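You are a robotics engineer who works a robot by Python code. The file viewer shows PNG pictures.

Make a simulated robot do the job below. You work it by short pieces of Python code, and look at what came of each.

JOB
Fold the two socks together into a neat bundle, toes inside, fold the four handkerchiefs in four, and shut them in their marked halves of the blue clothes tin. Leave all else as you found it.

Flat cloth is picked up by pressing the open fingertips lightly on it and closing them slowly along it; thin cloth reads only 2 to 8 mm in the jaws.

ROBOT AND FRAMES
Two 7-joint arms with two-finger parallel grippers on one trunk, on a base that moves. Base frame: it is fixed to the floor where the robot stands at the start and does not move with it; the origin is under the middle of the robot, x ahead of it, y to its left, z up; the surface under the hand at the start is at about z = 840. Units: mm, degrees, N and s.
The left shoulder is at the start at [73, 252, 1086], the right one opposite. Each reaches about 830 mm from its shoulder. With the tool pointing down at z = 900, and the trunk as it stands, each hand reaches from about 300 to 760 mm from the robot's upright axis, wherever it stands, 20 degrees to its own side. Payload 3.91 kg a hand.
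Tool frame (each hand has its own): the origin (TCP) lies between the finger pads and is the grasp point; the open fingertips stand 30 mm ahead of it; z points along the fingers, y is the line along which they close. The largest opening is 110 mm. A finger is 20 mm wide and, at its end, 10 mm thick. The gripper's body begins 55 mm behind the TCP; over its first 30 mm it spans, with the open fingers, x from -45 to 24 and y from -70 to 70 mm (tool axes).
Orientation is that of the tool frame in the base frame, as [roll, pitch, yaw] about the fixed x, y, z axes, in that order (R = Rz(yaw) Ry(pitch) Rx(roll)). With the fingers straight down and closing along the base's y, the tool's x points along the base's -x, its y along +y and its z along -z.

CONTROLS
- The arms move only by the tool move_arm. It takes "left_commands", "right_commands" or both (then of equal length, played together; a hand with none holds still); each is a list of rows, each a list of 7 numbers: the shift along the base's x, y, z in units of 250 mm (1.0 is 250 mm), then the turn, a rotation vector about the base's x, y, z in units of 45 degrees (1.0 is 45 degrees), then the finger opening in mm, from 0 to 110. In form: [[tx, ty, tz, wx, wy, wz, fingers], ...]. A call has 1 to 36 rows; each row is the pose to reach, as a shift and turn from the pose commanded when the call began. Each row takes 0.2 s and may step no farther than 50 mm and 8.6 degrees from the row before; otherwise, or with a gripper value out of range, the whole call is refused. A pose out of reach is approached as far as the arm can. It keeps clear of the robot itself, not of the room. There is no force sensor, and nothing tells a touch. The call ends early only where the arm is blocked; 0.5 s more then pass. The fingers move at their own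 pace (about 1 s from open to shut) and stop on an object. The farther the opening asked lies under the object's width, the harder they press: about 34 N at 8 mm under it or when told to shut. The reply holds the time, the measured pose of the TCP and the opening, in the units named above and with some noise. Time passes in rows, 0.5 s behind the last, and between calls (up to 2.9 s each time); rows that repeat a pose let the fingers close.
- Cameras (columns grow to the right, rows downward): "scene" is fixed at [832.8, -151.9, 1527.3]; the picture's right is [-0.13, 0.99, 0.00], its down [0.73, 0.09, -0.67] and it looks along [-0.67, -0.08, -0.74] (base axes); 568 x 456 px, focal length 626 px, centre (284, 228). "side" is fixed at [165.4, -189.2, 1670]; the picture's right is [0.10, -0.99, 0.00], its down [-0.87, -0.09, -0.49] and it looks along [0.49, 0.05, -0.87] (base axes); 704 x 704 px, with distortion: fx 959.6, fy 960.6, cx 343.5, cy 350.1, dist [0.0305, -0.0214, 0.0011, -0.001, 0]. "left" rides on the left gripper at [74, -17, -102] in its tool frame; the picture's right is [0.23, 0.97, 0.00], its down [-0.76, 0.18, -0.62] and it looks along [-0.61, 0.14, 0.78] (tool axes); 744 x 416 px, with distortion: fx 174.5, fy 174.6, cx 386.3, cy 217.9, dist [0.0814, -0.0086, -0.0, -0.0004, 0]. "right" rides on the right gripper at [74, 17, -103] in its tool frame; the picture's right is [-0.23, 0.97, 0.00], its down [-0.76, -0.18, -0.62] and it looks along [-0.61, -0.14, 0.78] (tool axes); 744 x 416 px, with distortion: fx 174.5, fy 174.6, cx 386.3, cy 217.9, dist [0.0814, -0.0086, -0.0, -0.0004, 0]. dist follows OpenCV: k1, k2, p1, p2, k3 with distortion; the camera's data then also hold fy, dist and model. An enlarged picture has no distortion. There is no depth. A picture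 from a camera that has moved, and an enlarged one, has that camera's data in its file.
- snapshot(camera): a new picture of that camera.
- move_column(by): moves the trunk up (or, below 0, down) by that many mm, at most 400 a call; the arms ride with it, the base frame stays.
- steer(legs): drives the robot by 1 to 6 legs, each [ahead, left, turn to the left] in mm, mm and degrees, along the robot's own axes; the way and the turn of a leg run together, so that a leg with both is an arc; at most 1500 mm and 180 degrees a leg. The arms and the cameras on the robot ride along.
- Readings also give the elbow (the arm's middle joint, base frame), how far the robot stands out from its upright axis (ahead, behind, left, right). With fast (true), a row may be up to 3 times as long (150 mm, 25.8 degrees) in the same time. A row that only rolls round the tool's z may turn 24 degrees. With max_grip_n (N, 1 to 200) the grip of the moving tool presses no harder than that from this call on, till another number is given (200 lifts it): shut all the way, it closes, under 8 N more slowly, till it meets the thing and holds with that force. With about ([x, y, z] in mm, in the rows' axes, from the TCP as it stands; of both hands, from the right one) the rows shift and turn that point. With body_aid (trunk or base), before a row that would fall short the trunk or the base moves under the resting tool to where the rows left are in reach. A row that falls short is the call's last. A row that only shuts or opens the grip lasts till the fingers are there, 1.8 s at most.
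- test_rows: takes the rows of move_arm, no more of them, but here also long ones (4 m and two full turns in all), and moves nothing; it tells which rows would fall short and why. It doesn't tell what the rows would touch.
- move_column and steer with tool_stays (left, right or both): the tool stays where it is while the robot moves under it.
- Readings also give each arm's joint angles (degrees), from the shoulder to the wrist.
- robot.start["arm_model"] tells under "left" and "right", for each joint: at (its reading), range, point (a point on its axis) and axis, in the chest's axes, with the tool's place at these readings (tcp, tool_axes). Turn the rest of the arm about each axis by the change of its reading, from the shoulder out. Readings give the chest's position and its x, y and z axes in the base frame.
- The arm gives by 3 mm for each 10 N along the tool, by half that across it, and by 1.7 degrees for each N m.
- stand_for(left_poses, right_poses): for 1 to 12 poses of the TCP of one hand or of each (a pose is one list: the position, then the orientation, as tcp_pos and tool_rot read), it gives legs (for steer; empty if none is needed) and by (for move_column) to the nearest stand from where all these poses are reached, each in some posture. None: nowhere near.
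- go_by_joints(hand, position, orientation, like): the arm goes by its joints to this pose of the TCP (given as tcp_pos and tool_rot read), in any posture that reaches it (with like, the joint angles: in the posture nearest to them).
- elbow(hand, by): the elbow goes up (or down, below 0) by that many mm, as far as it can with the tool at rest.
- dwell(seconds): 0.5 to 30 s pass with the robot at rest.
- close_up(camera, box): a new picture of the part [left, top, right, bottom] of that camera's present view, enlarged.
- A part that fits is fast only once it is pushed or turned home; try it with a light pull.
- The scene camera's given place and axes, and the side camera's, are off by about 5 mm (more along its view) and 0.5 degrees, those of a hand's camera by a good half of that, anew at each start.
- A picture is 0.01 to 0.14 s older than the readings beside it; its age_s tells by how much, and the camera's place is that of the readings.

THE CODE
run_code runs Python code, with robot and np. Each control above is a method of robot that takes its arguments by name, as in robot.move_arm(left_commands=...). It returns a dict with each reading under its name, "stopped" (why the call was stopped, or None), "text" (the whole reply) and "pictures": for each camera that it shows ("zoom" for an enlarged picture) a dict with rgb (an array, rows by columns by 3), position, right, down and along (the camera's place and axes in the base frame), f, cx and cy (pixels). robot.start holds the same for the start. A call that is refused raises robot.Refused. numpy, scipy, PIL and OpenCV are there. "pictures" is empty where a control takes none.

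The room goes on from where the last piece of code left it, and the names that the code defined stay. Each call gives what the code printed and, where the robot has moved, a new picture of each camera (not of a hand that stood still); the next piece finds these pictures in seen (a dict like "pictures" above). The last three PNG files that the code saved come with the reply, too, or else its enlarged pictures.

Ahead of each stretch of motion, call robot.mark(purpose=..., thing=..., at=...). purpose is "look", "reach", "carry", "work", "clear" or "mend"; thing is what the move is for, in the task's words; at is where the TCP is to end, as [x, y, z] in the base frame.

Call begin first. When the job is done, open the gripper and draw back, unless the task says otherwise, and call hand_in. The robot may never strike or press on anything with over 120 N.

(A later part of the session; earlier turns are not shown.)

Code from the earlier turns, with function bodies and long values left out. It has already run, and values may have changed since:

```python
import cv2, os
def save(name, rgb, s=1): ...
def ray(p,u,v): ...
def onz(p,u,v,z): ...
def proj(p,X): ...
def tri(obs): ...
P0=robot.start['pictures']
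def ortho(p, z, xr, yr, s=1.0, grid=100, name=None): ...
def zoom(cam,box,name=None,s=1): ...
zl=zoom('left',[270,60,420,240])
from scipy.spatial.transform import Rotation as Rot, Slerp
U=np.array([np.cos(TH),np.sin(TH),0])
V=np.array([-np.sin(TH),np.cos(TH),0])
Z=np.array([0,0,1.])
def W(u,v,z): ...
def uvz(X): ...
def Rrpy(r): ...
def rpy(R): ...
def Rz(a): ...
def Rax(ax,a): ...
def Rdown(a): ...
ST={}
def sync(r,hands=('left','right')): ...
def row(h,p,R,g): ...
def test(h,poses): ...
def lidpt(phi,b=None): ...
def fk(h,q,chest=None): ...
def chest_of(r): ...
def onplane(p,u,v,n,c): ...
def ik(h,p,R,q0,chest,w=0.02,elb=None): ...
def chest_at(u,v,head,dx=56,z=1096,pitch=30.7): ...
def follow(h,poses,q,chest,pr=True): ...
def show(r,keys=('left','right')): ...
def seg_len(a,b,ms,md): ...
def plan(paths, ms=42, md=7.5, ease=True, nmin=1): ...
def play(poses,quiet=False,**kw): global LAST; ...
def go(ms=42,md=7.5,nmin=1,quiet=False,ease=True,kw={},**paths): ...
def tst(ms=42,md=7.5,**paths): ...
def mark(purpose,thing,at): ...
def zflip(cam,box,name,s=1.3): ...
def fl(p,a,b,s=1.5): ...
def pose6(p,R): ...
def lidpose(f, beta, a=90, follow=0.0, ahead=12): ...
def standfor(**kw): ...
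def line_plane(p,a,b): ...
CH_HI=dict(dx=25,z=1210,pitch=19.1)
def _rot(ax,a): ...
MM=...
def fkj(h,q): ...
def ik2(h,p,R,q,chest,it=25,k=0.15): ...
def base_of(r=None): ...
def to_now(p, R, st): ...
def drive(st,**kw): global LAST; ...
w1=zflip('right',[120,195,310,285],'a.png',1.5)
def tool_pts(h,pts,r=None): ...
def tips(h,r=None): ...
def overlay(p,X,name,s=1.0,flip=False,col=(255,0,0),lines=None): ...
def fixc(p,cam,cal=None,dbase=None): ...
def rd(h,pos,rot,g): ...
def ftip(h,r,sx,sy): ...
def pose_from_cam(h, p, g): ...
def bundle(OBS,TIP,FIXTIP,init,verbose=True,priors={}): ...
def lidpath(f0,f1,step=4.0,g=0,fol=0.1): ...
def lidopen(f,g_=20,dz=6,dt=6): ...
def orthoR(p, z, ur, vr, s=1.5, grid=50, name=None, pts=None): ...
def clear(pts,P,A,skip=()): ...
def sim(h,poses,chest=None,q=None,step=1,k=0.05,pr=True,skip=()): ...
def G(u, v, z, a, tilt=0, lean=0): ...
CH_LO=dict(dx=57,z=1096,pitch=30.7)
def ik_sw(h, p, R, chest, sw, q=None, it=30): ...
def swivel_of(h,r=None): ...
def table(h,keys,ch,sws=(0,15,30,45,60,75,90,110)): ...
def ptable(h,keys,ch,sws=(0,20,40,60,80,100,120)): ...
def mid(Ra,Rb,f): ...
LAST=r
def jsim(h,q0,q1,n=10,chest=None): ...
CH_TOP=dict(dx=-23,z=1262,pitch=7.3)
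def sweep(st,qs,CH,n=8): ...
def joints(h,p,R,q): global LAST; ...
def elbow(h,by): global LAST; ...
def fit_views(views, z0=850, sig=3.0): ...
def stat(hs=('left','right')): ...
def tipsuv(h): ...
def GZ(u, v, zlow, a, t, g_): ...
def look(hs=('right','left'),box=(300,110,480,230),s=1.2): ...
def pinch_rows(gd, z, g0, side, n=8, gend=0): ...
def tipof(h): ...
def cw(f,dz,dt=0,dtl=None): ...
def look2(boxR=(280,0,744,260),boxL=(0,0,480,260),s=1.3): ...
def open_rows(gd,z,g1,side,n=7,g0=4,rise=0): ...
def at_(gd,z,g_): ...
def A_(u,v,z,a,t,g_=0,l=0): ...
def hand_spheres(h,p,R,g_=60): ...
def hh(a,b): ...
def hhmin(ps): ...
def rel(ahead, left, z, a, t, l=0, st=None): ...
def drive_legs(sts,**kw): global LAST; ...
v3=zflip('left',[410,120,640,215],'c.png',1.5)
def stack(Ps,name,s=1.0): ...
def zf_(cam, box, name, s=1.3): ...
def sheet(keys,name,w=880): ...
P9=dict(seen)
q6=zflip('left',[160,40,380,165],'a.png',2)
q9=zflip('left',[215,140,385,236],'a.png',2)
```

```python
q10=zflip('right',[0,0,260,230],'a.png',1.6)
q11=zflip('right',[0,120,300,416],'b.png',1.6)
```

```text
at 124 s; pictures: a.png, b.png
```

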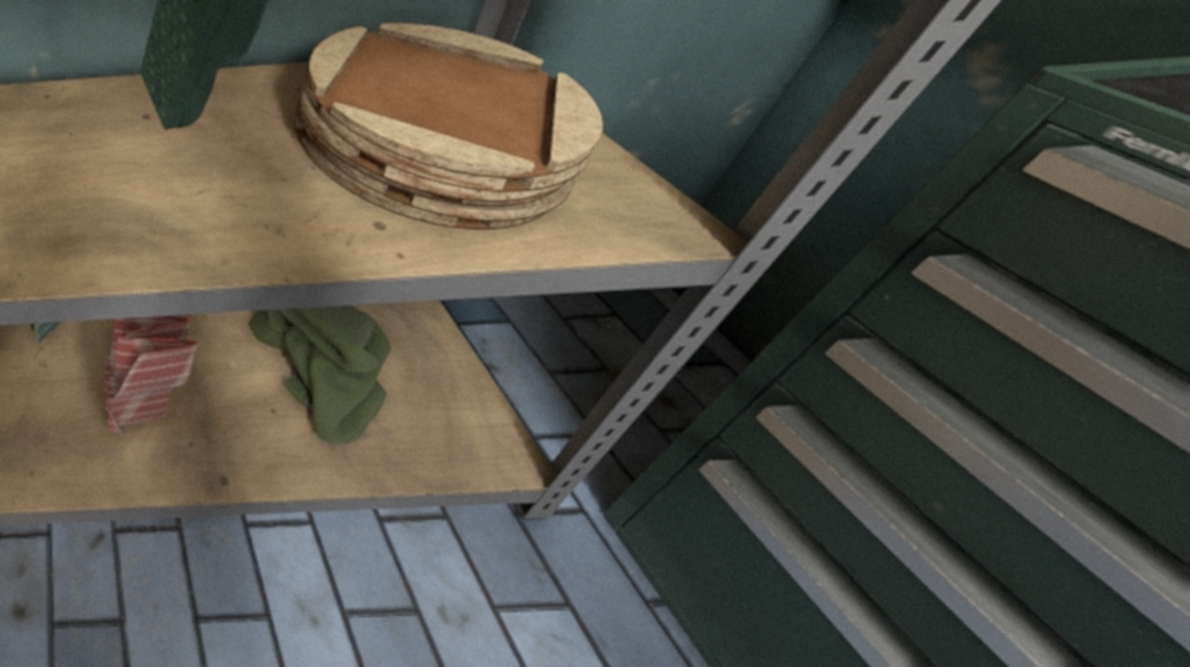

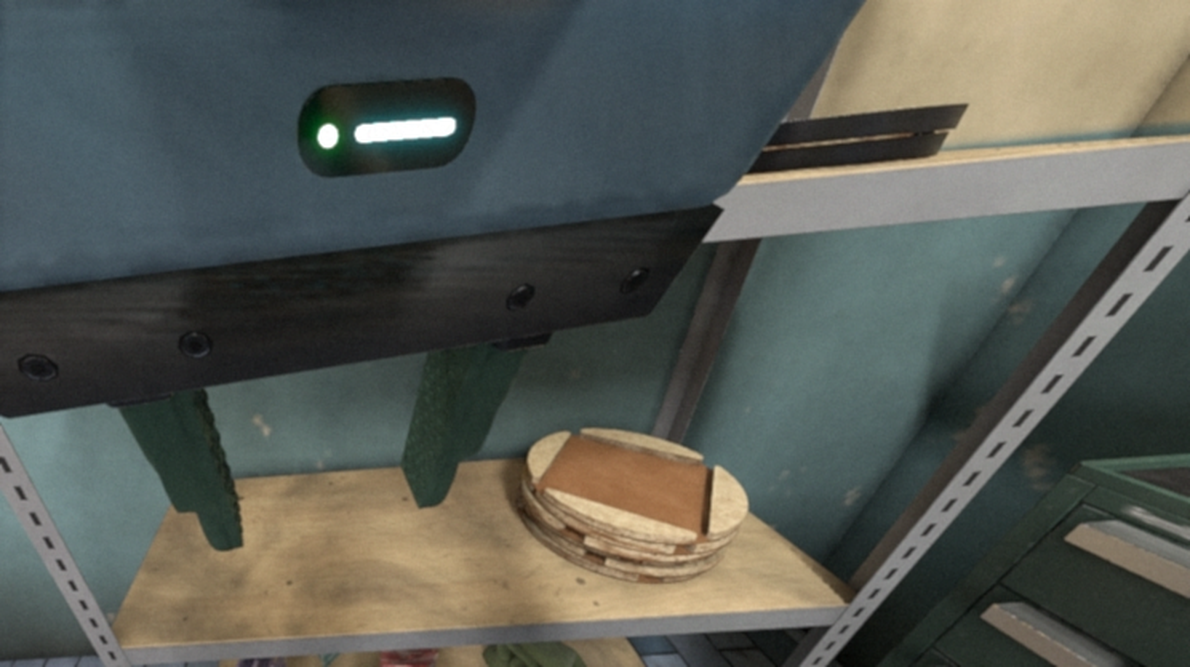

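```python
for nm,pt in dict(tub_far_l=(690,150),tub_near_l=(770,228),tub_near_r=(1052,290),tub_far_r=(937,200),tubbase=(750,325)).items():
    print(nm,[uvz(onz(q6,*fl(q6,*pt,2),z)).round(0) for z in (780,860,900,960)])
for cand in [(430,520,1700,45,55),(400,560,1680,45,55),(380,480,1750,45,60),(450,600,1620,45,55)]:
    pL=rel(*cand); ps=plan({'left':[(*pL,60)]}); print(cand,uvz(pL[0]+pL[1].apply([74,-17,-102])).round(0)); sim('left',ps['left'],step=0)
for cand in [(400,-230,1720,-25,60),(380,-260,1750,-25,65)]:
    pR=rel(*cand); ps=plan({'right':[(*pR,60)]}); print(cand,uvz(pR[0]+pR[1].apply([74,17,-102])).round(0)); sim('right',ps['right'],step=0)
```

```text
tub_far_l [array([-3369.,  1044.,   780.]), array([-3068.,   932.,   860.]), array([-2917.,   877.,   900.]), array([-2692.,   793.,   960.])]
tub_near_l [array([-3007.,  1052.,   780.]), array([-2746.,   939.,   860.]), array([-2616.,   883.,   900.]), array([-2421.,   799.,   960.])]
tub_near_r [array([-3053.,  1496.,   780.]), array([-2788.,  1334.,   860.]), array([-2655.,  1253.,   900.]), array([-2456.,  1131.,   960.])]
tub_far_r [array([-3440.,  1515.,   780.]), array([-3131.,  1351.,   860.]), array([-2977.,  1269.,   900.]), array([-2745.,  1146.,   960.])]
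tubbase [array([-2565.,   859.,   780.]), array([-2354.,   769.,   860.]), array([-2249.,   723.,   900.]), array([-2091.,   655.,   960.])]
(430, 520, 1700, 45, 55) [-704.   67. 1715.]
left worst (472, 'rack', 'ua', 0) margin 13 err 13.8 body 138
(400, 560, 1680, 45, 55) [-729.   23. 1695.]
left worst (473, 'rack', 'ua', 0) margin 13 err 0.0 body 149
(380, 480, 1750, 45, 60) [-647.   37. 1752.]
left worst (471, 'rack', 'ua', 0) margin 5 err 11.7 body 107
(450, 600, 1620, 45, 55) [-785.   53. 1635.]
left worst (474, 'rack', 'ua', 0) margin 14 err 0.0 body 179
(400, -230, 1720, -25, 60) [-172.  227. 1722.]
right worst (230, 'rack', 'hand', 0) margin 4 err 0.0 body 112
(380, -260, 1750, -25, 65) [-136.  221. 1739.]
right worst (231, 'rack', 'hand', 0) margin 3 err 0.0 body 112
at 124 s; pictures: none, as the robot has not moved
```

```python
s8=880/744
def o_(p,cam,x,y,s): return (fixc(p,cam),*fl(p,x,y,s))
T_={}
T_['pink BL']=tri([o_(q9,'left',768,545,2),o_(v3,'left',555,94,s8),o_(w1,'right',457,290,s8)])
T_['pink BR']=tri([o_(q9,'left',996,577,2),o_(v3,'left',654,109,s8),o_(w1,'right',591,263,s8)])
T_['pink TL']=tri([o_(q9,'left',805,327,2),o_(w1,'right',433,180,s8)])
T_['pink TR']=tri([o_(q9,'left',1037,368,2),o_(w1,'right',573,158,s8)])
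T_['orange BL']=tri([o_(q9,'left',1070,600,2),o_(v3,'left',680,118,s8),o_(w1,'right',640,257,s8)])
T_['tub near l']=tri([o_(q6,'left',770,228,2),o_(v3,'left',637,227,s8),o_(w1,'right',655,402,s8)])
T_['tub far l']=tri([o_(q6,'left',690,150,2),o_(v3,'left',607,210,s8),o_(w1,'right',573,390,s8)])
T_['tub base']=tri([o_(q6,'left',750,325,2),o_(v3,'left',620,280,s8),o_(w1,'right',660,458,s8)])
T_['table fl']=tri([o_(q6,'left',65,355,2),o_(v3,'left',22,333,s8)])
for k_,(X_,e_) in T_.items(): print(k_,uvz(X_).round(0),e_)
```

```text
pink BL [-2311.   522.  1238.] [27.0, 8.6, 26.2]
pink BR [-2352.   741.  1248.] [27.4, 13.0, 30.3]
pink TL [-2148.   469.  1451.] [24.8, 24.8]
pink TR [-2375.   755.  1448.] [31.7, 31.7]
orange BL [-2348.   807.  1242.] [27.6, 11.1, 30.7]
tub near l [-2363.   786.   971.] [25.2, 16.7, 33.3]
tub far l [-2589.   769.   981.] [28.1, 13.2, 31.1]
tub base [-2368.   782.   854.] [21.2, 12.3, 23.1]
table fl [-1927.   -17.   826.] [6.5, 6.5]
at 124 s; pictures: none, as the robot has not moved
```

```python
q12=zoom('side',[170,330,340,570],'a.png',1.4)
q13=zflip('right',[0,30,150,150],'b.png',1.8)
```

```text
at 124 s; pictures: a.png, b.png
```

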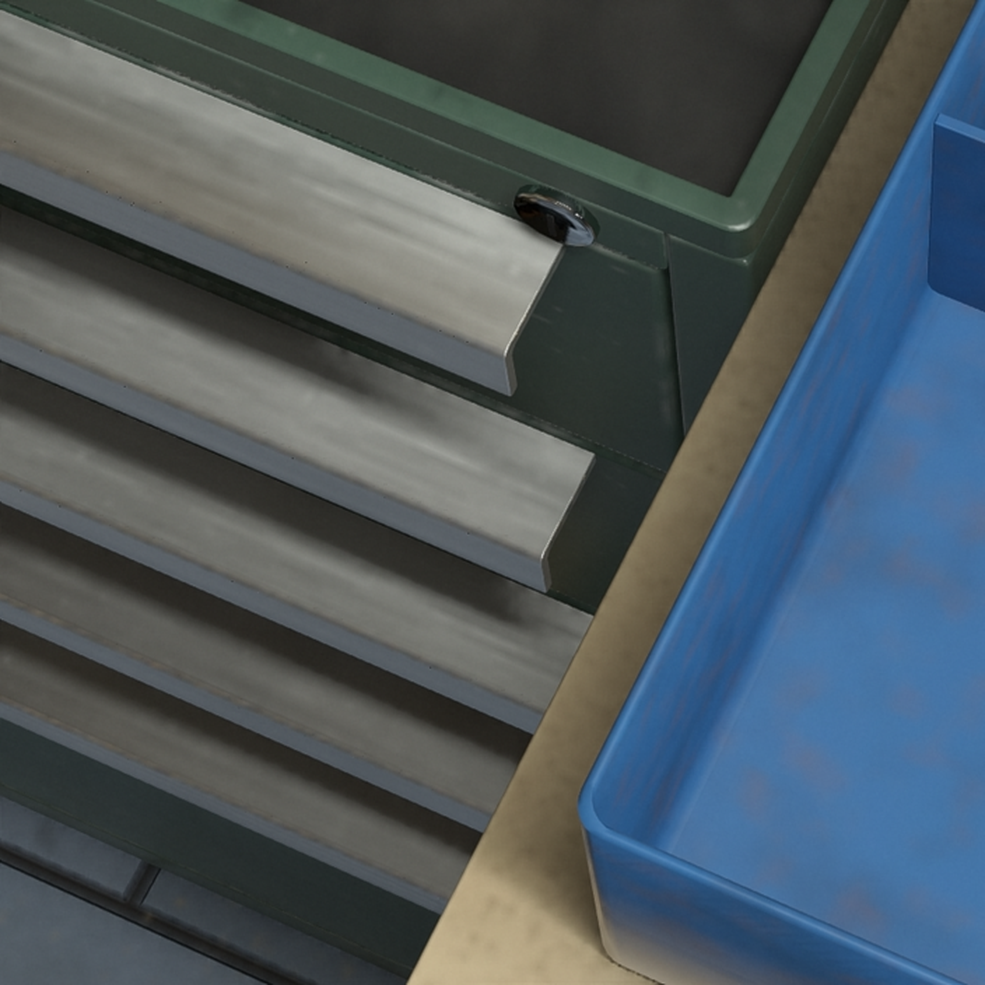

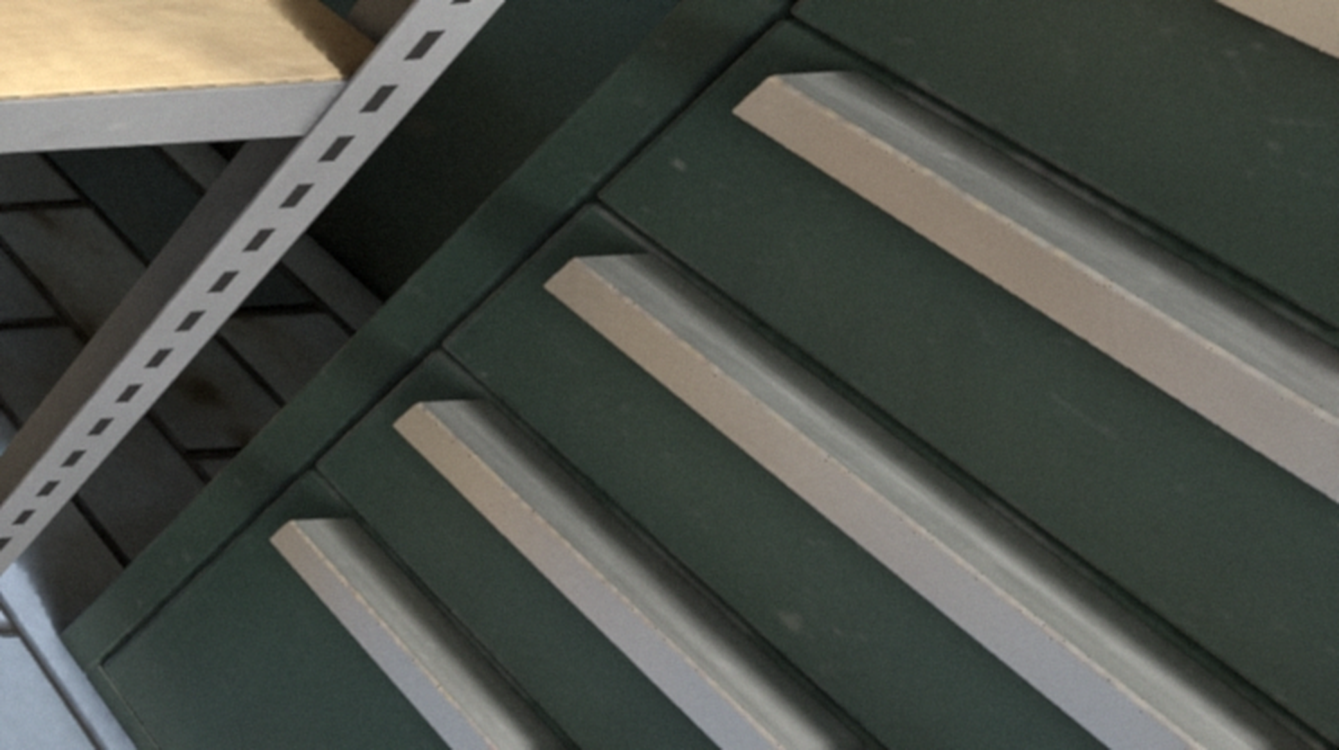

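```python
sq=fixc(q12,'side')
def os_(x,y): return (sq,x/1.4,y/1.4)
print('top front',*[ (uvz(a_),b_) for a_,b_ in [tri([os_(507,352),o_(zl,'left',374,190,s8)])]])
print('top back',*[ (uvz(a_),b_) for a_,b_ in [tri([os_(563,245),o_(zl,'left',390,163,s8)])]])
print('2nd front',*[ (uvz(a_),b_) for a_,b_ in [tri([os_(543,556),o_(zl,'left',363,240,s8)])]])
for uf in (545,550,555):
    print(uf,[uvz(onplane(sq,x/1.4,y/1.4,U,uf)).round(0) for x,y in [(507,352),(512,395),(543,556),(547,592)]])
print([uvz(onplane(sq,x/1.4,y/1.4,U,583)).round(0) for x,y in [(563,245),(594,453),(667,268),(668,470),(557,215)]])
rq=fixc(q11,'right')
print([uvz(onplane(rq,*fl(rq,x,y,1.6),U,552)).round(0) for x,y in [(1085,522),(1066,539),(997,603),(981,619)]])
print(CH_TOP,CH_HI,CH_LO)
```

```text
top front (array([534.8, 102.9, 842.2]), [0.0, 0.0])
top back (array([564.4, 103. , 842.3]), [0.4, 0.4])
2nd front (array([546. , 110.9, 686.5]), [0.8, 0.8])
545 [array([545., 110., 816.]), array([545., 111., 790.]), array([545., 111., 687.]), array([545., 112., 660.])]
550 [array([550., 114., 803.]), array([550., 115., 777.]), array([550., 114., 672.]), array([550., 115., 645.])]
555 [array([555., 118., 790.]), array([555., 118., 763.]), array([555., 118., 657.]), array([555., 119., 629.])]
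[array([583., 115., 799.]), array([583., 115., 671.]), array([583.,  87., 810.]), array([583.,  92., 682.]), array([583., 116., 815.])]
[array([552., 635., 818.]), array([552., 635., 793.]), array([552., 636., 688.]), array([552., 635., 659.])]
{'dx': -23, 'z': 1262, 'pitch': 7.3} {'dx': 25, 'z': 1210, 'pitch': 19.1} {'dx': 57, 'z': 1096, 'pitch': 30.7}
at 124 s; pictures: none, as the robot has not moved
```

```python
def Hpose(u,v,z,yaw=0,down=8,camside=-1):
    # tool z horizontal (yaw from +u), closing axis vertical, camera on the +v (1) or -v (-1) side; (u,v,z): fingertip point
    zt=Rz(yaw).apply(U)*np.cos(np.radians(down))-Z*np.sin(np.radians(down)); xt=Rz(yaw).apply(V)*camside; yt=np.cross(zt,xt)
    R=Rot.from_matrix(np.array([xt,yt,zt]).T); return W(u,v,z)-zt*30,R
for S4 in [(-40,170,-18.2),(0,170,-18.2)]:
  for cn,CH in (('top',CH_TOP),('hi',CH_HI),('lo',CH_LO)):
    ch=chest_at(*S4,**CH)
    for cs in (-1,1):
      s=''
      for ut in (573,450,330):
        p_,R_=Hpose(ut,380,790,0,10,cs); best=None
        for sw in (0,15,30,45):
            for q0 in ([60,30,-30,90,40,-70,20],[40,0,0,90,-60,-40,0],[40,0,0,90,60,40,0],[40,0,0,90,0,-40,0]):
                q,e,mg,pts=ik_sw('left',p_,R_,ch,sw,q0)
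                if e<2 and (best is None or mg>best[0]): best=(mg,sw,q,clear(pts,p_,R_.as_matrix(),skip=('cab',)))
        s+=f' | {ut}: '+('none' if best is None else f'mg{best[0]:.0f} sw{best[1]} q{best[2].round(0)} {best[3][0]}')
      print(S4[0],cn,cs,s)
print(MM['left']['lo'],MM['left']['hi'])
```

```text
-40 top -1  | 573: mg40 sw45 q[ 32.  17. -47.  58. 101.  30.  29.] 93 | 450: mg50 sw45 q[ 14.  27. -47.  85. 106.  40.  18.] 38 | 330: mg45 sw30 q[ -9.  27. -37.  99.  93.  40.  19.] 35
-40 top 1  | 573: mg40 sw45 q[ 32.  17. -47.  58. -79. -30.  29.] 93 | 450: mg50 sw45 q[ 14.  27. -47.  85. -74. -40.  18.] 38 | 330: mg45 sw45 q[  0.  34. -52.  99. -79. -51.  21.] -1
-40 hi -1  | 573: mg42 sw45 q[ 35.  25. -45.  84. 122.  36.   5.] 45 | 450: mg40 sw45 q[ 18.  33. -45. 104. 116.  46.   5.] 3 | 330: mg29 sw30 q[ -4.  34. -40. 115. 100.  47.  10.] -2
-40 hi 1  | 573: mg48 sw45 q[ 35.  25. -45.  84. -58. -36.   5.] 44 | 450: mg40 sw45 q[ 18.  33. -45. 104. -64. -46.   5.] 3 | 330: mg29 sw0 q[-16.  13. -17. 115. -93. -21.   7.] 104
-40 lo -1  | 573: mg33 sw15 q[ 32.  12. -17. 111. -25. -35. 126.] 109 | 450: mg15 sw45 q[ 27.  40. -41. 129. 133.  56. -16.] -30 | 330: mg3 sw15 q[ -6.  32. -29. 141. 113.  45. -16.] 3
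-40 lo 1  | 573: mg33 sw15 q[ 32.  12. -17. 111. -25. -35. -54.] 109 | 450: mg15 sw0 q[  9.   5. -11. 129. -24. -30. -66.] 148 | 330: mg3 sw45 q[ 20.  52. -60. 141. -66. -71.  -3.] -65
0 top -1  | 573: mg44 sw45 q[ 25.  21. -47.  68. 105.  33.  23.] 72 | 450: mg52 sw45 q[  9.  29. -48.  90. 105.  43.  18.] 25 | 330: mg42 sw15 q[-19.  21. -28. 102.  81.  33.  23.] 62
0 top 1  | 573: mg44 sw45 q[ 25.  21. -47.  69. -75. -33.  23.] 71 | 450: mg52 sw45 q[  8.  29. -48.  90. -75. -43.  18.] 25 | 330: mg42 sw15 q[-19.  21. -28. 102. -99. -33.  23.] 62
0 hi -1  | 573: mg43 sw45 q[ 29.  28. -45.  91. 121.  39.   4.] 30 | 450: mg35 sw45 q[ 13.  36. -47. 109. 112.  49.   7.] -9 | 330: mg27 sw15 q[-13.  32. -35. 117.  91.  44.  13.] 9
0 hi 1  | 573: mg51 sw45 q[ 29.  28. -45.  91. -59. -39.   4.] 30 | 450: mg35 sw45 q[ 13.  36. -47. 109. -68. -49.   7.] -9 | 330: mg26 sw0 q[-20.  21. -24. 118. -97. -31.  14.] 61
0 lo -1  | 573: mg27 sw15 q[ 26.  13. -17. 117. -28. -36. 128.] 101 | 450: mg10 sw45 q[ 22.  43. -44. 134. 128.  59. -13.] -43 | 330: mg2 sw0 q[-12.  36. -33. 142. 103.  48.  -8.] -14
0 lo 1  | 573: mg27 sw15 q[ 26.  13. -17. 117. -28. -36. -52.] 101 | 450: mg10 sw0 q[  1.   7. -13. 134. -32. -28. -58.] 132 | 330: mg2 sw30 q[ 18.  54. -67. 142. -74. -76.   0.] -65
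[ -66.  -23. -147.    2. -164. -115. -172.] [170. 147. 147. 144. 164. 115. 172.]
at 124 s; pictures: none, as the robot has not moved
```

```python
S4=(0,150,-18.2)
def sweep_arc(st,qs,CH,n=9,skip=(),st0=None):
    if st0 is None: b,h=base_of()
    else: b,h=W(st0[0],st0[1],0),st0[2]
    th=(st[2]-h+180)%360-180
    d=Rz(-(h+th/2)).apply(W(st[0],st[1],0)-b)/np.sinc(np.radians(th)/2/np.pi)
    for f in np.linspace(0,1,n):
        t=th*f; bb=uvz(b+Rz(h+t/2).apply(d*f*np.sinc(np.radians(t)/2/np.pi)))
        ch=chest_at(bb[0],bb[1],h+t,**CH); s=f'base {bb[:2].round(0)} {h+t:.0f}'
        for hd_,q in qs.items():
            P,A,pts=fk(hd_,q,ch); s+=f' {hd_} tip {uvz(P+A[:,2]*30).round(0)} {clear(pts,P,A,skip)}'
        print(s)
pL=to_now(*Hpose(400,350,860,0,10,1),S4)
psl=plan({'left':[(*pL,60)]}); qL=sim('left',psl['left'],step=5)
for cand in [(40,-620,1330,-48,52),(100,-600,1350,-50,52)]:
    pR=rel(*cand); psr=plan({'right':[(*pR,60)]}); qR=sim('right',psr['right'],step=5)
sweep_arc(S4,{'left':qL,'right':qR},CH_TOP)
```

```text
[-805.   31. 1469.] e 0.0 mg 13 body 209 (456, 'rack', 'ua') q [103. -10.  30. 104. -86. -99. -27.] elb [-524.  139. 1318.]
[-727.   73. 1296.] e 0.0 mg 1 body 155 (496, 'rack', 'ua') q [ 56. -15.  13. 143. -58. -97. -45.] elb [-462.   94. 1066.]
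[-649.  116. 1123.] e 58.5 mg 0 body 55 (542, 'rack', 'hand') q [ -2.  -5.  -4. 144. -42. -63. -30.] elb [-395. -184.  927.]
[-571.  158.  950.] e 0.0 mg 17 body 80 (522, 'rack', 'hand') q [-19.   6. -12. 127. -56. -29. -22.] elb [-409. -300.  949.]
[-533.  179.  865.] e 0.0 mg 30 body 78 (510, 'rack', 'hand') q [-18.   7. -14. 112. -66. -17. -22.] elb [-417. -294.  947.]
left worst (442, 'rack', 'ua', 2) margin 0 err 79.0 body 33
[-212.  399. 1126.] e 0.0 mg 11 body 231 (236, 'rack', 'hand') q [  88.   40.  -71.  118.   66. -104.   84.] elb [  99.  349. 1224.]
[ -33.  329. 1198.] e 27.0 mg 0 body 148 (319, 'rack', 'hand') q [ 104.   71.  -70.  144.   81. -109.   94.] elb [ 257.  267. 1284.]
[ 146.  258. 1270.] e 67.8 mg 0 body 242 (255, 'tin', 'ua') q [ 114.  113.  -50.  144.   96. -110.   67.] elb [ 362.   49. 1245.]
[ 325.  188. 1342.] e 0.0 mg 9 body 315 (214, 'tin', 'ua') q [ 118.  138.  -39.  133.   91. -106.   30.] elb [ 337.  -93. 1198.]
[ 341.  182. 1348.] e 0.0 mg 8 body 322 (213, 'tin', 'ua') q [ 118.  139.  -39.  130.   90. -106.   27.] elb [ 335.  -96. 1197.]
right worst (213, 'tin', 'ua', 16) margin 0 err 78.8 body 141
[-212.  400. 1127.] e 0.0 mg 11 body 232 (234, 'rack', 'hand') q [  88.   40.  -71.  118.   66. -104.   84.] elb [  98.  349. 1225.]
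[ -35.  341. 1211.] e 4.5 mg 0 body 145 (307, 'rack', 'hand') q [ 107.   69.  -72.  144.   81. -110.   94.] elb [ 250.  272. 1293.]
[ 141.  282. 1294.] e 34.5 mg 0 body 226 (291, 'tin', 'ua') q [ 101.  107.  -39.  144.   93. -112.   72.] elb [ 358.   81. 1278.]
[ 298.  229. 1368.] e 0.0 mg 11 body 300 (264, 'tin', 'ua') q [ 106.  132.  -35.  133.   89. -103.   42.] elb [ 350.  -69. 1253.]
right worst (234, 'rack', 'hand', 0) margin 0 err 44.8 body 145
base [-202.  -81.] 95 left tip [-544.  199.  860.] (518, 'rack', 'hand') right tip [ 309.  243. 1350.] (264, 'tin', 'ua')
base [-209.  -36.] 81 left tip [-471.  319.  860.] (408, 'rack', 'hand') right tip [ 366.  153. 1350.] (268, 'fan', 'ua')
base [-204.    9.] 67 left tip [-372.  417.  860.] (311, 'rack', 'hand') right tip [ 400.   51. 1350.] (286, 'tin', 'ua')
base [-189.   52.] 53 left tip [-251.  489.  860.] (234, 'rack', 'hand') right tip [ 407.  -55. 1350.] (329, 'tin', 'ua')
base [-163.   89.] 39 left tip [-117.  528.  860.] (167, 'rack', 'hand') right tip [ 388. -161. 1350.] (364, 'fan', 'hand')
base [-130.  119.] 24 left tip [ 23. 534. 860.] (126, 'rack', 'hand') right tip [ 344. -258. 1350.] (402, 'fan', 'hand')
base [-89. 140.] 10 left tip [160. 504. 860.] (117, 'rack', 'hand') right tip [ 277. -342. 1350.] (441, 'tin', 'ua')
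base [-45. 151.] -4 left tip [286. 443. 860.] (141, 'rack', 'hand') right tip [ 192. -406. 1350.] (452, 'tin', 'ua')
base [ -0. 150.] -18 left tip [393. 352. 860.] (155, 'rack', 'ua') right tip [  93. -448. 1350.] (465, 'tin', 'ua')
at 124 s; pictures: none, as the robot has not moved
```

```python
pL=to_now(*Hpose(430,370,880,0,10,1),S4)
def via(h,tgt,f,dp):
    a_=ST[h]; R_=Rot.from_rotvec((tgt[1]*a_[1].inv()).as_rotvec()*f)*a_[1]
    b_,hd_=base_of(); return a_[0]+(tgt[0]-a_[0])*f+Rz(hd_).apply(dp),R_
pR=rel(130,-640,1340,-50,52)
paths={'left':[(*via('left',pL,.5,[150,60,0]),60),(*pL,60)],'right':[(*via('right',pR,.5,[130,-110,0]),60),(*pR,60)]}
ps=plan(paths); print(len(ps['left']))
qL=sim('left',ps['left'],step=4); qR=sim('right',ps['right'],step=4)
sweep_arc(S4,{'left':qL,'right':qR},CH_TOP,n=7)
```

```text
20
[-813.   38. 1471.] e 0.0 mg 14 body 212 (458, 'rack', 'ua') q [103.  -9.  30. 102. -85. -99. -25.] elb [-528.  138. 1319.]
[-808.  124. 1341.] e 0.0 mg 9 body 207 (461, 'rack', 'ua') q [ 71. -14.  25. 120. -61. -88. -35.] elb [-489.  131. 1141.]
[-804.  209. 1212.] e 0.0 mg 13 body 137 (486, 'rack', 'hand') q [ 42. -10.  18. 120. -38. -68. -37.] elb [-472.   36. 1005.]
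[-723.  217. 1086.] e 0.0 mg 18 body 65 (481, 'rack', 'hand') q [ 12.  -4.   7. 126. -27. -48. -42.] elb [-436. -114.  931.]
[-624.  206.  962.] e 0.0 mg 23 body 89 (485, 'rack', 'hand') q [ -9.   2.  -3. 121. -31. -26. -47.] elb [-418. -238.  931.]
[-563.  199.  885.] e 0.0 mg 27 body 82 (493, 'rack', 'hand') q [-14.   4.  -8. 114. -38. -15. -51.] elb [-414. -271.  939.]
left worst (445, 'rack', 'ua', 2) margin 9 err 0.0 body 64
[-212.  413. 1125.] e 0.0 mg 13 body 244 (222, 'rack', 'hand') q [  88.   40.  -71.  116.   65. -102.   81.] elb [  99.  349. 1223.]
[ -72.  454. 1176.] e 0.0 mg 14 body 251 (190, 'rack', 'hand') q [  92.   62.  -68.  122.   68. -101.   74.] elb [ 216.  301. 1254.]
[  67.  495. 1228.] e 0.0 mg 18 body 317 (157, 'rack', 'hand') q [ 95.  80. -65. 118.  67. -97.  60.] elb [ 291.  231. 1269.]
[ 170.  426. 1278.] e 0.0 mg 16 body 307 (233, 'rack', 'hand') q [100.  99. -60. 127.  71. -99.  57.] elb [ 345.  132. 1273.]
[ 265.  331. 1328.] e 0.0 mg 13 body 323 (263, 'tin', 'ua') q [ 107.  118.  -51.  131.   77. -101.   48.] elb [ 363.   22. 1255.]
[ 323.  273. 1358.] e 0.0 mg 13 body 340 (251, 'tin', 'ua') q [ 109.  127.  -44.  128.   80. -102.   39.] elb [ 358.  -35. 1241.]
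right worst (156, 'rack', 'hand', 9) margin 12 err 0.0 body 239
base [-202.  -81.] 95 left tip [-574.  218.  880.] (501, 'rack', 'hand') right tip [ 334.  287. 1340.] (252, 'tin', 'ua')
base [-208.  -21.] 76 left tip [-463.  383.  880.] (345, 'rack', 'hand') right tip [ 418.  153. 1340.] (257, 'tin', 'ua')
base [-195.   38.] 57 left tip [-305.  502.  880.] (223, 'rack', 'hand') right tip [ 454.   -0. 1340.] (286, 'tin', 'ua')
base [-163.   89.] 39 left tip [-117.  564.  880.] (131, 'rack', 'hand') right tip [ 438. -157. 1340.] (316, 'fan', 'hand')
base [-117.  127.] 20 left tip [ 81. 562. 880.] (85, 'rack', 'hand') right tip [ 372. -301. 1340.] (368, 'fan', 'hand')
base [-60. 148.] 1 left tip [268. 495. 880.] (101, 'rack', 'hand') right tip [ 263. -415. 1340.] (446, 'fan', 'hand')
base [ -0. 150.] -18 left tip [423. 372. 880.] (168, 'rack', 'ua') right tip [ 123. -488. 1340.] (465, 'tin', 'ua')
at 124 s; pictures: none, as the robot has not moved
```

```python
mark('look','the four handkerchiefs',rel(130,-640,1340,-50,52,st=S4)[0])
r=play(ps)
PA={c:robot.snapshot(camera=c)['pictures'][c] for c in ('left','right')}
stat()
if not r['stopped']:
    qs={h_:np.array(LAST[h_+'_joint angles']) for h_ in ('left','right')}
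    sweep_arc(S4,qs,CH_TOP,n=7)
save('a.png',np.vstack([PA['left']['rgb'][::-1,::-1],PA['right']['rgb'][::-1,::-1]]),1.5)
```

```text
t 128.5 stopped None base [-217.1, -13.7, 95.3] chest [-213.8, -29.2, 1261.2] travel [-513.0, 2.0] out [440.0, 280.0, 330.0, 660.0]
left uvz [-562.5  199.1  885.1] cmd [-563.4  198.8  885.2] rot [99.8, 0.0, -174.6] g 60.0 elb [-420. -273.  939.] q [-14.   5. -10. 114. -42. -16. -46.]
right uvz [ 322.9  272.4 1358.3] cmd [ 322.5  272.5 1358.5] rot [-179.8, 52.1, -134.5] g 60.2 elb [ 355.  -48. 1250.] q [106. 130. -43. 128.  81. -98.  40.]
left tip [-574.4  226.2  880. ] tip-cmd [ 0.9  0.3 -0. ] (493, 'rack', 'hand') sw 3 g 60.0
right tip [ 333.5  293.5 1339.9] tip-cmd [ 0.4 -0.1 -0.1] (260, 'tin', 'ua') sw 51 g 60.2
base [-202.  -81.] 95 left tip [-573.  219.  881.] (500, 'rack', 'hand') right tip [ 335.  286. 1340.] (261, 'tin', 'ua')
base [-208.  -21.] 76 left tip [-462.  383.  881.] (346, 'rack', 'hand') right tip [ 418.  152. 1340.] (267, 'tin', 'ua')
base [-195.   38.] 57 left tip [-305.  502.  881.] (223, 'rack', 'hand') right tip [ 454.   -2. 1340.] (300, 'tin', 'ua')
base [-163.   89.] 39 left tip [-116.  564.  881.] (132, 'rack', 'hand') right tip [ 438. -158. 1340.] (316, 'fan', 'hand')
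base [-117.  127.] 20 left tip [ 82. 561. 881.] (86, 'rack', 'hand') right tip [ 371. -302. 1340.] (369, 'fan', 'hand')
base [-60. 148.] 1 left tip [268. 495. 881.] (102, 'rack', 'hand') right tip [ 263. -416. 1340.] (447, 'fan', 'hand')
base [ -0. 150.] -18 left tip [423. 371. 881.] (162, 'rack', 'ua') right tip [ 122. -488. 1340.] (465, 'tin', 'ua')
at 128 s; pictures: scene, right, left, side, a.png
```

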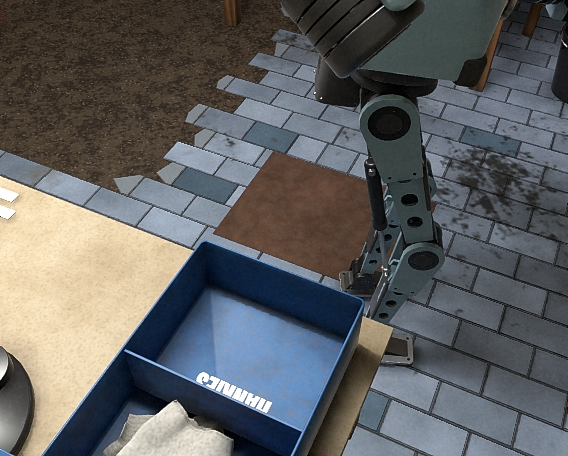

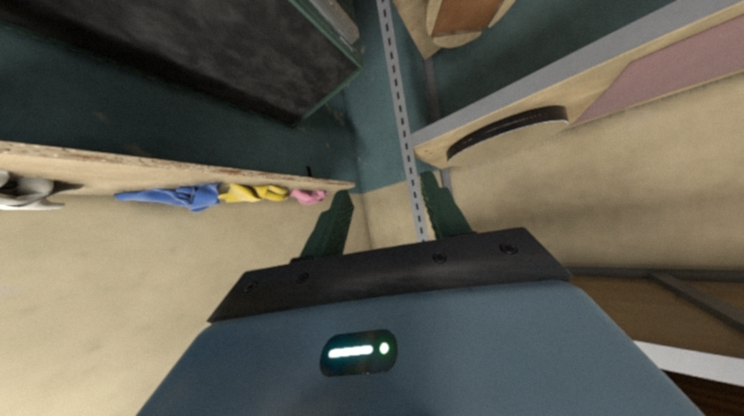

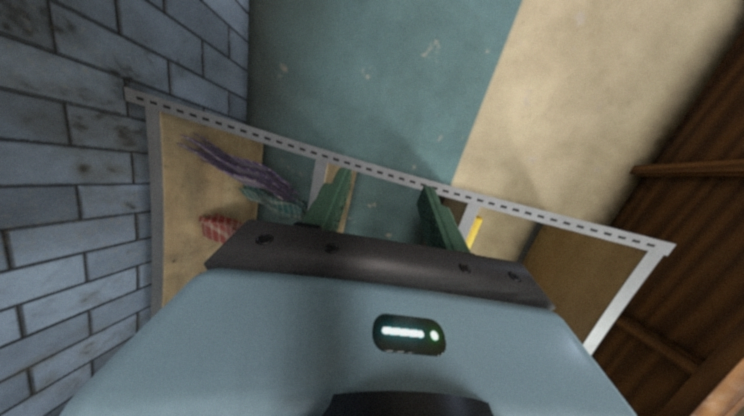

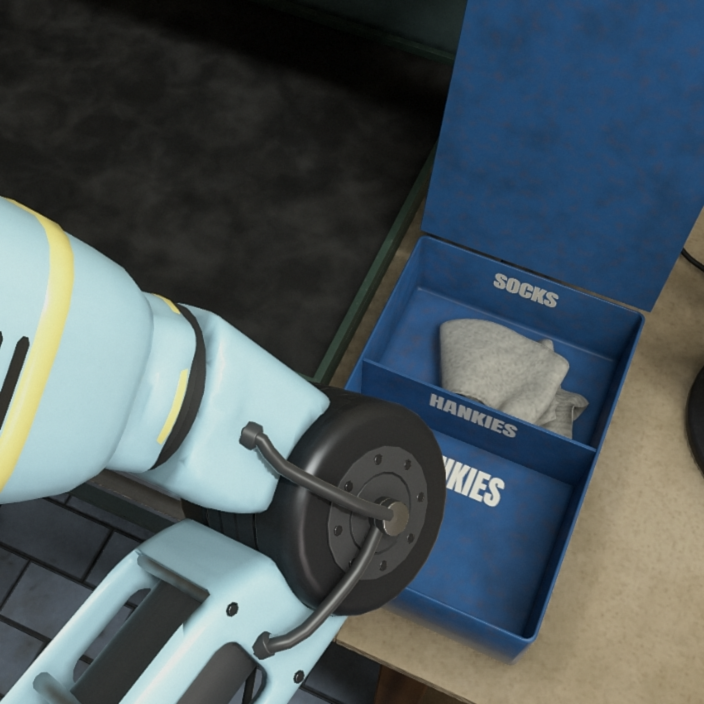

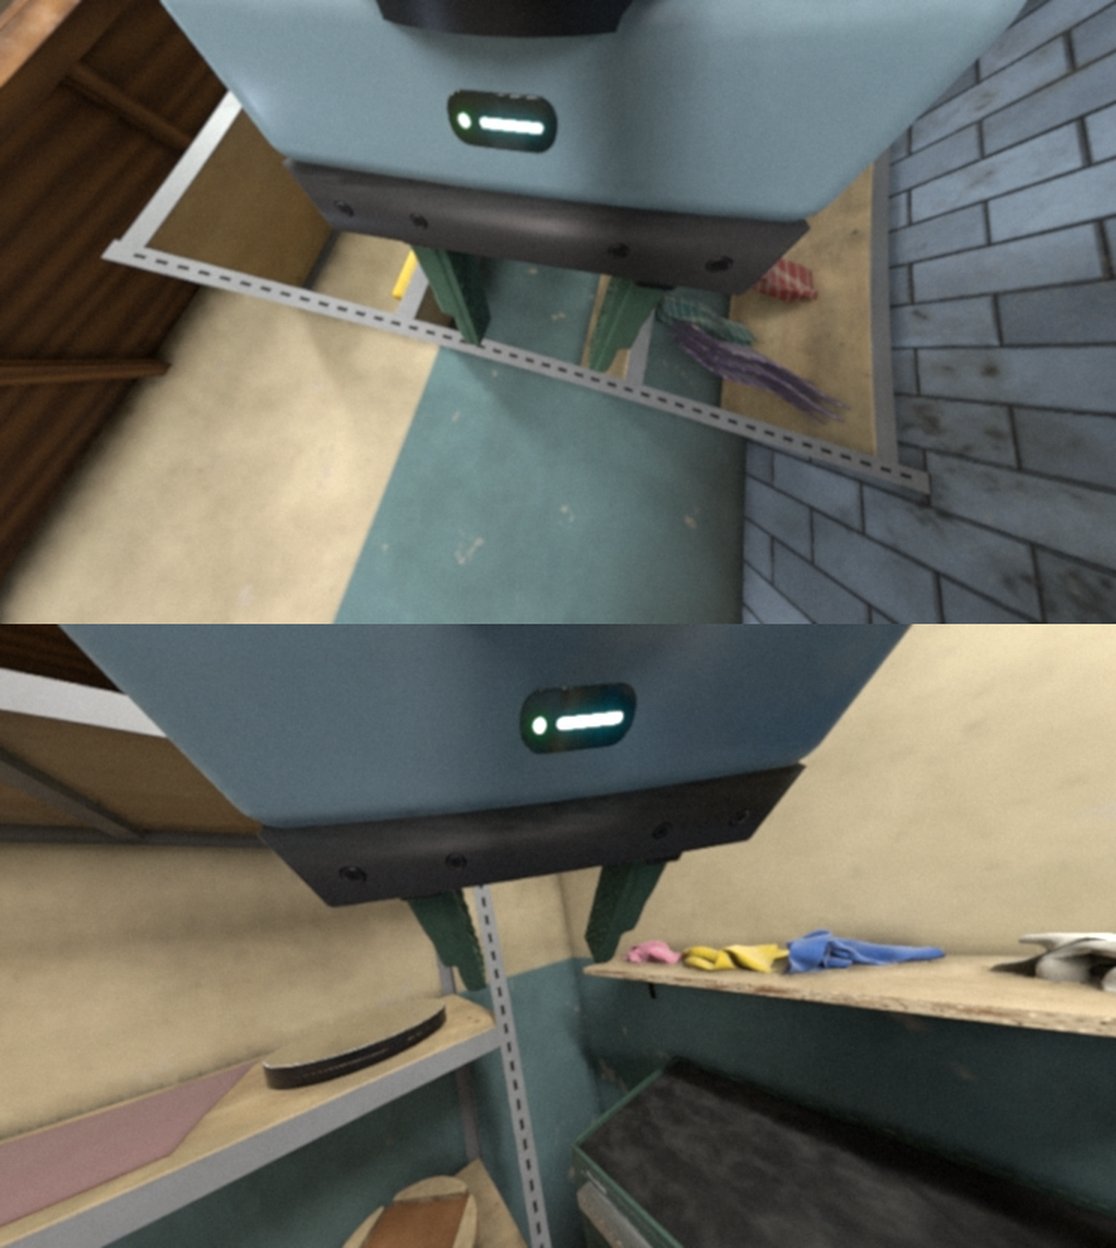

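```python
q14=zoom('left',[170,110,330,250],'a.png',1.5)
r=drive(S4)
```

```text
leg [359.8 -50.1] -113.5 now uv [  3.2 156.8] -17.8
t 133.7 stopped None base [52.0, 148.0, -17.8] chest [35.0, 150.1, 1261.4] travel [-513.0, 2.0] out [440.0, 280.0, 340.0, 660.0]
left uvz [400.7 378.7 885.2] cmd [400.7 378.7 885.2] rot [99.9, 0.1, 72.4] g 60.0 elb [-90. 431. 939.] q [-14.   5. -10. 114. -42. -16. -46.]
right uvz [ 122.1 -465.5 1358.2] cmd [ 122.1 -465.5 1358.2] rot [-179.8, 52.1, 112.6] g 60.2 elb [-186. -371. 1250.] q [106. 130. -43. 128.  81. -98.  40.]
at 134 s; pictures: scene, right, left, side, a.png
```

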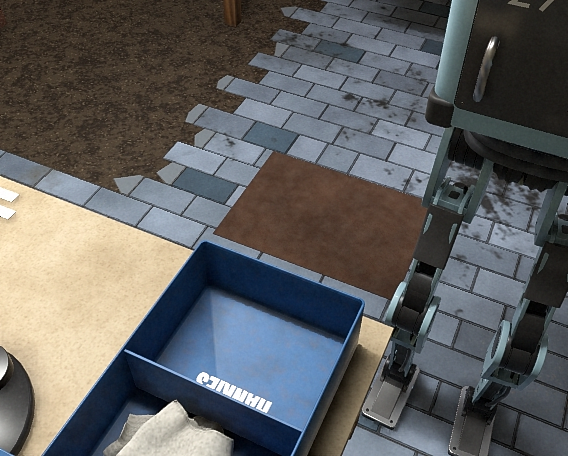

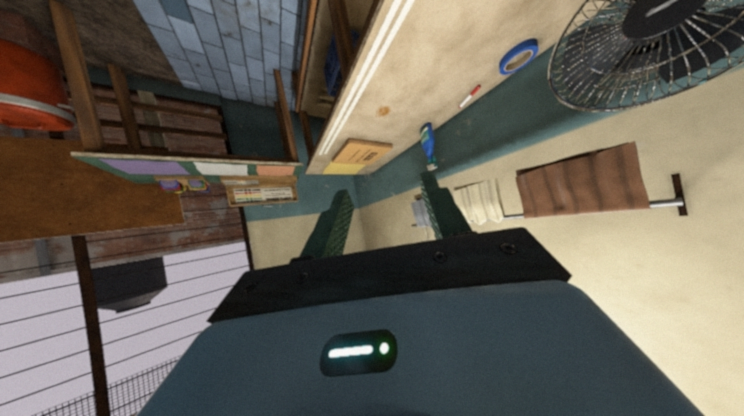

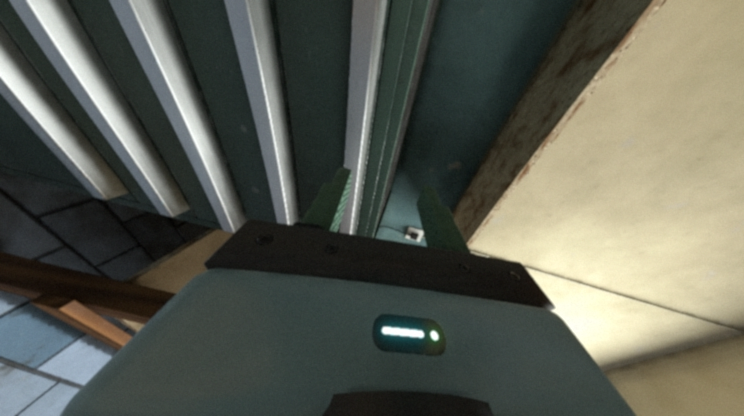

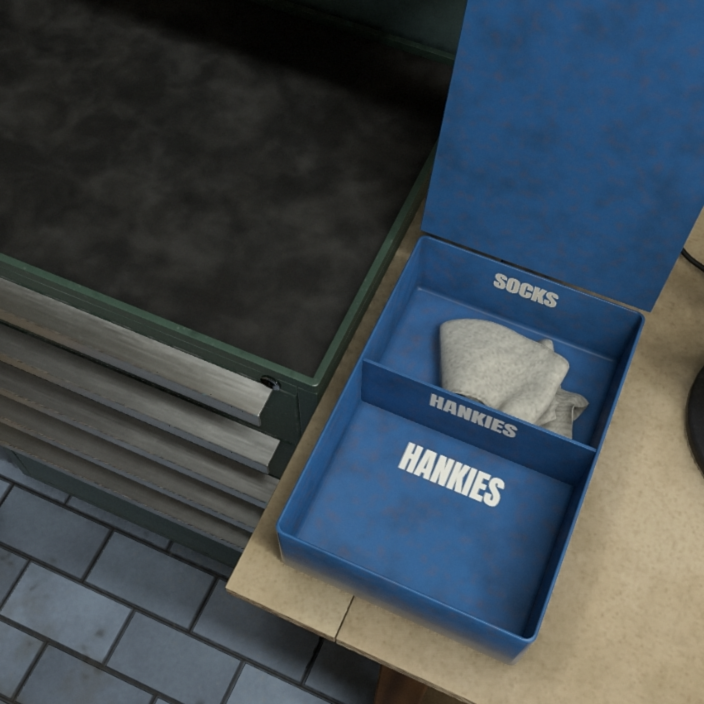

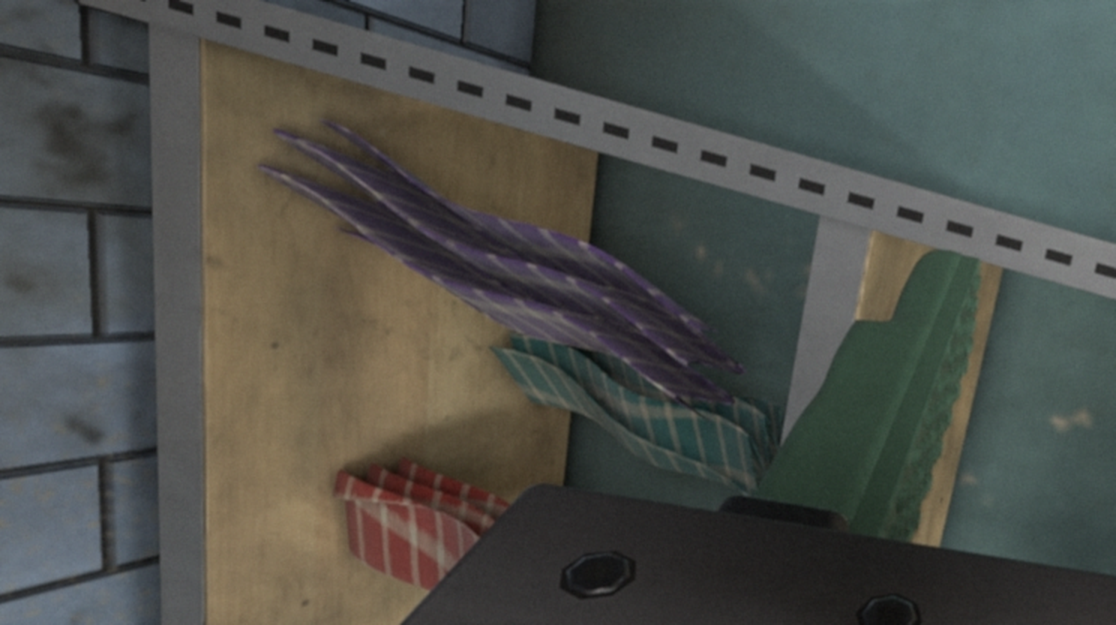

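```python
PB=dict(seen)
q15=zflip('right',[250,0,420,130],'a.png',2)
q16=zflip('right',[290,115,410,185],'b.png',2)
q17=zflip('right',[60,130,320,230],'c.png',2)
```

```text
at 134 s; pictures: a.png, b.png, c.png
```

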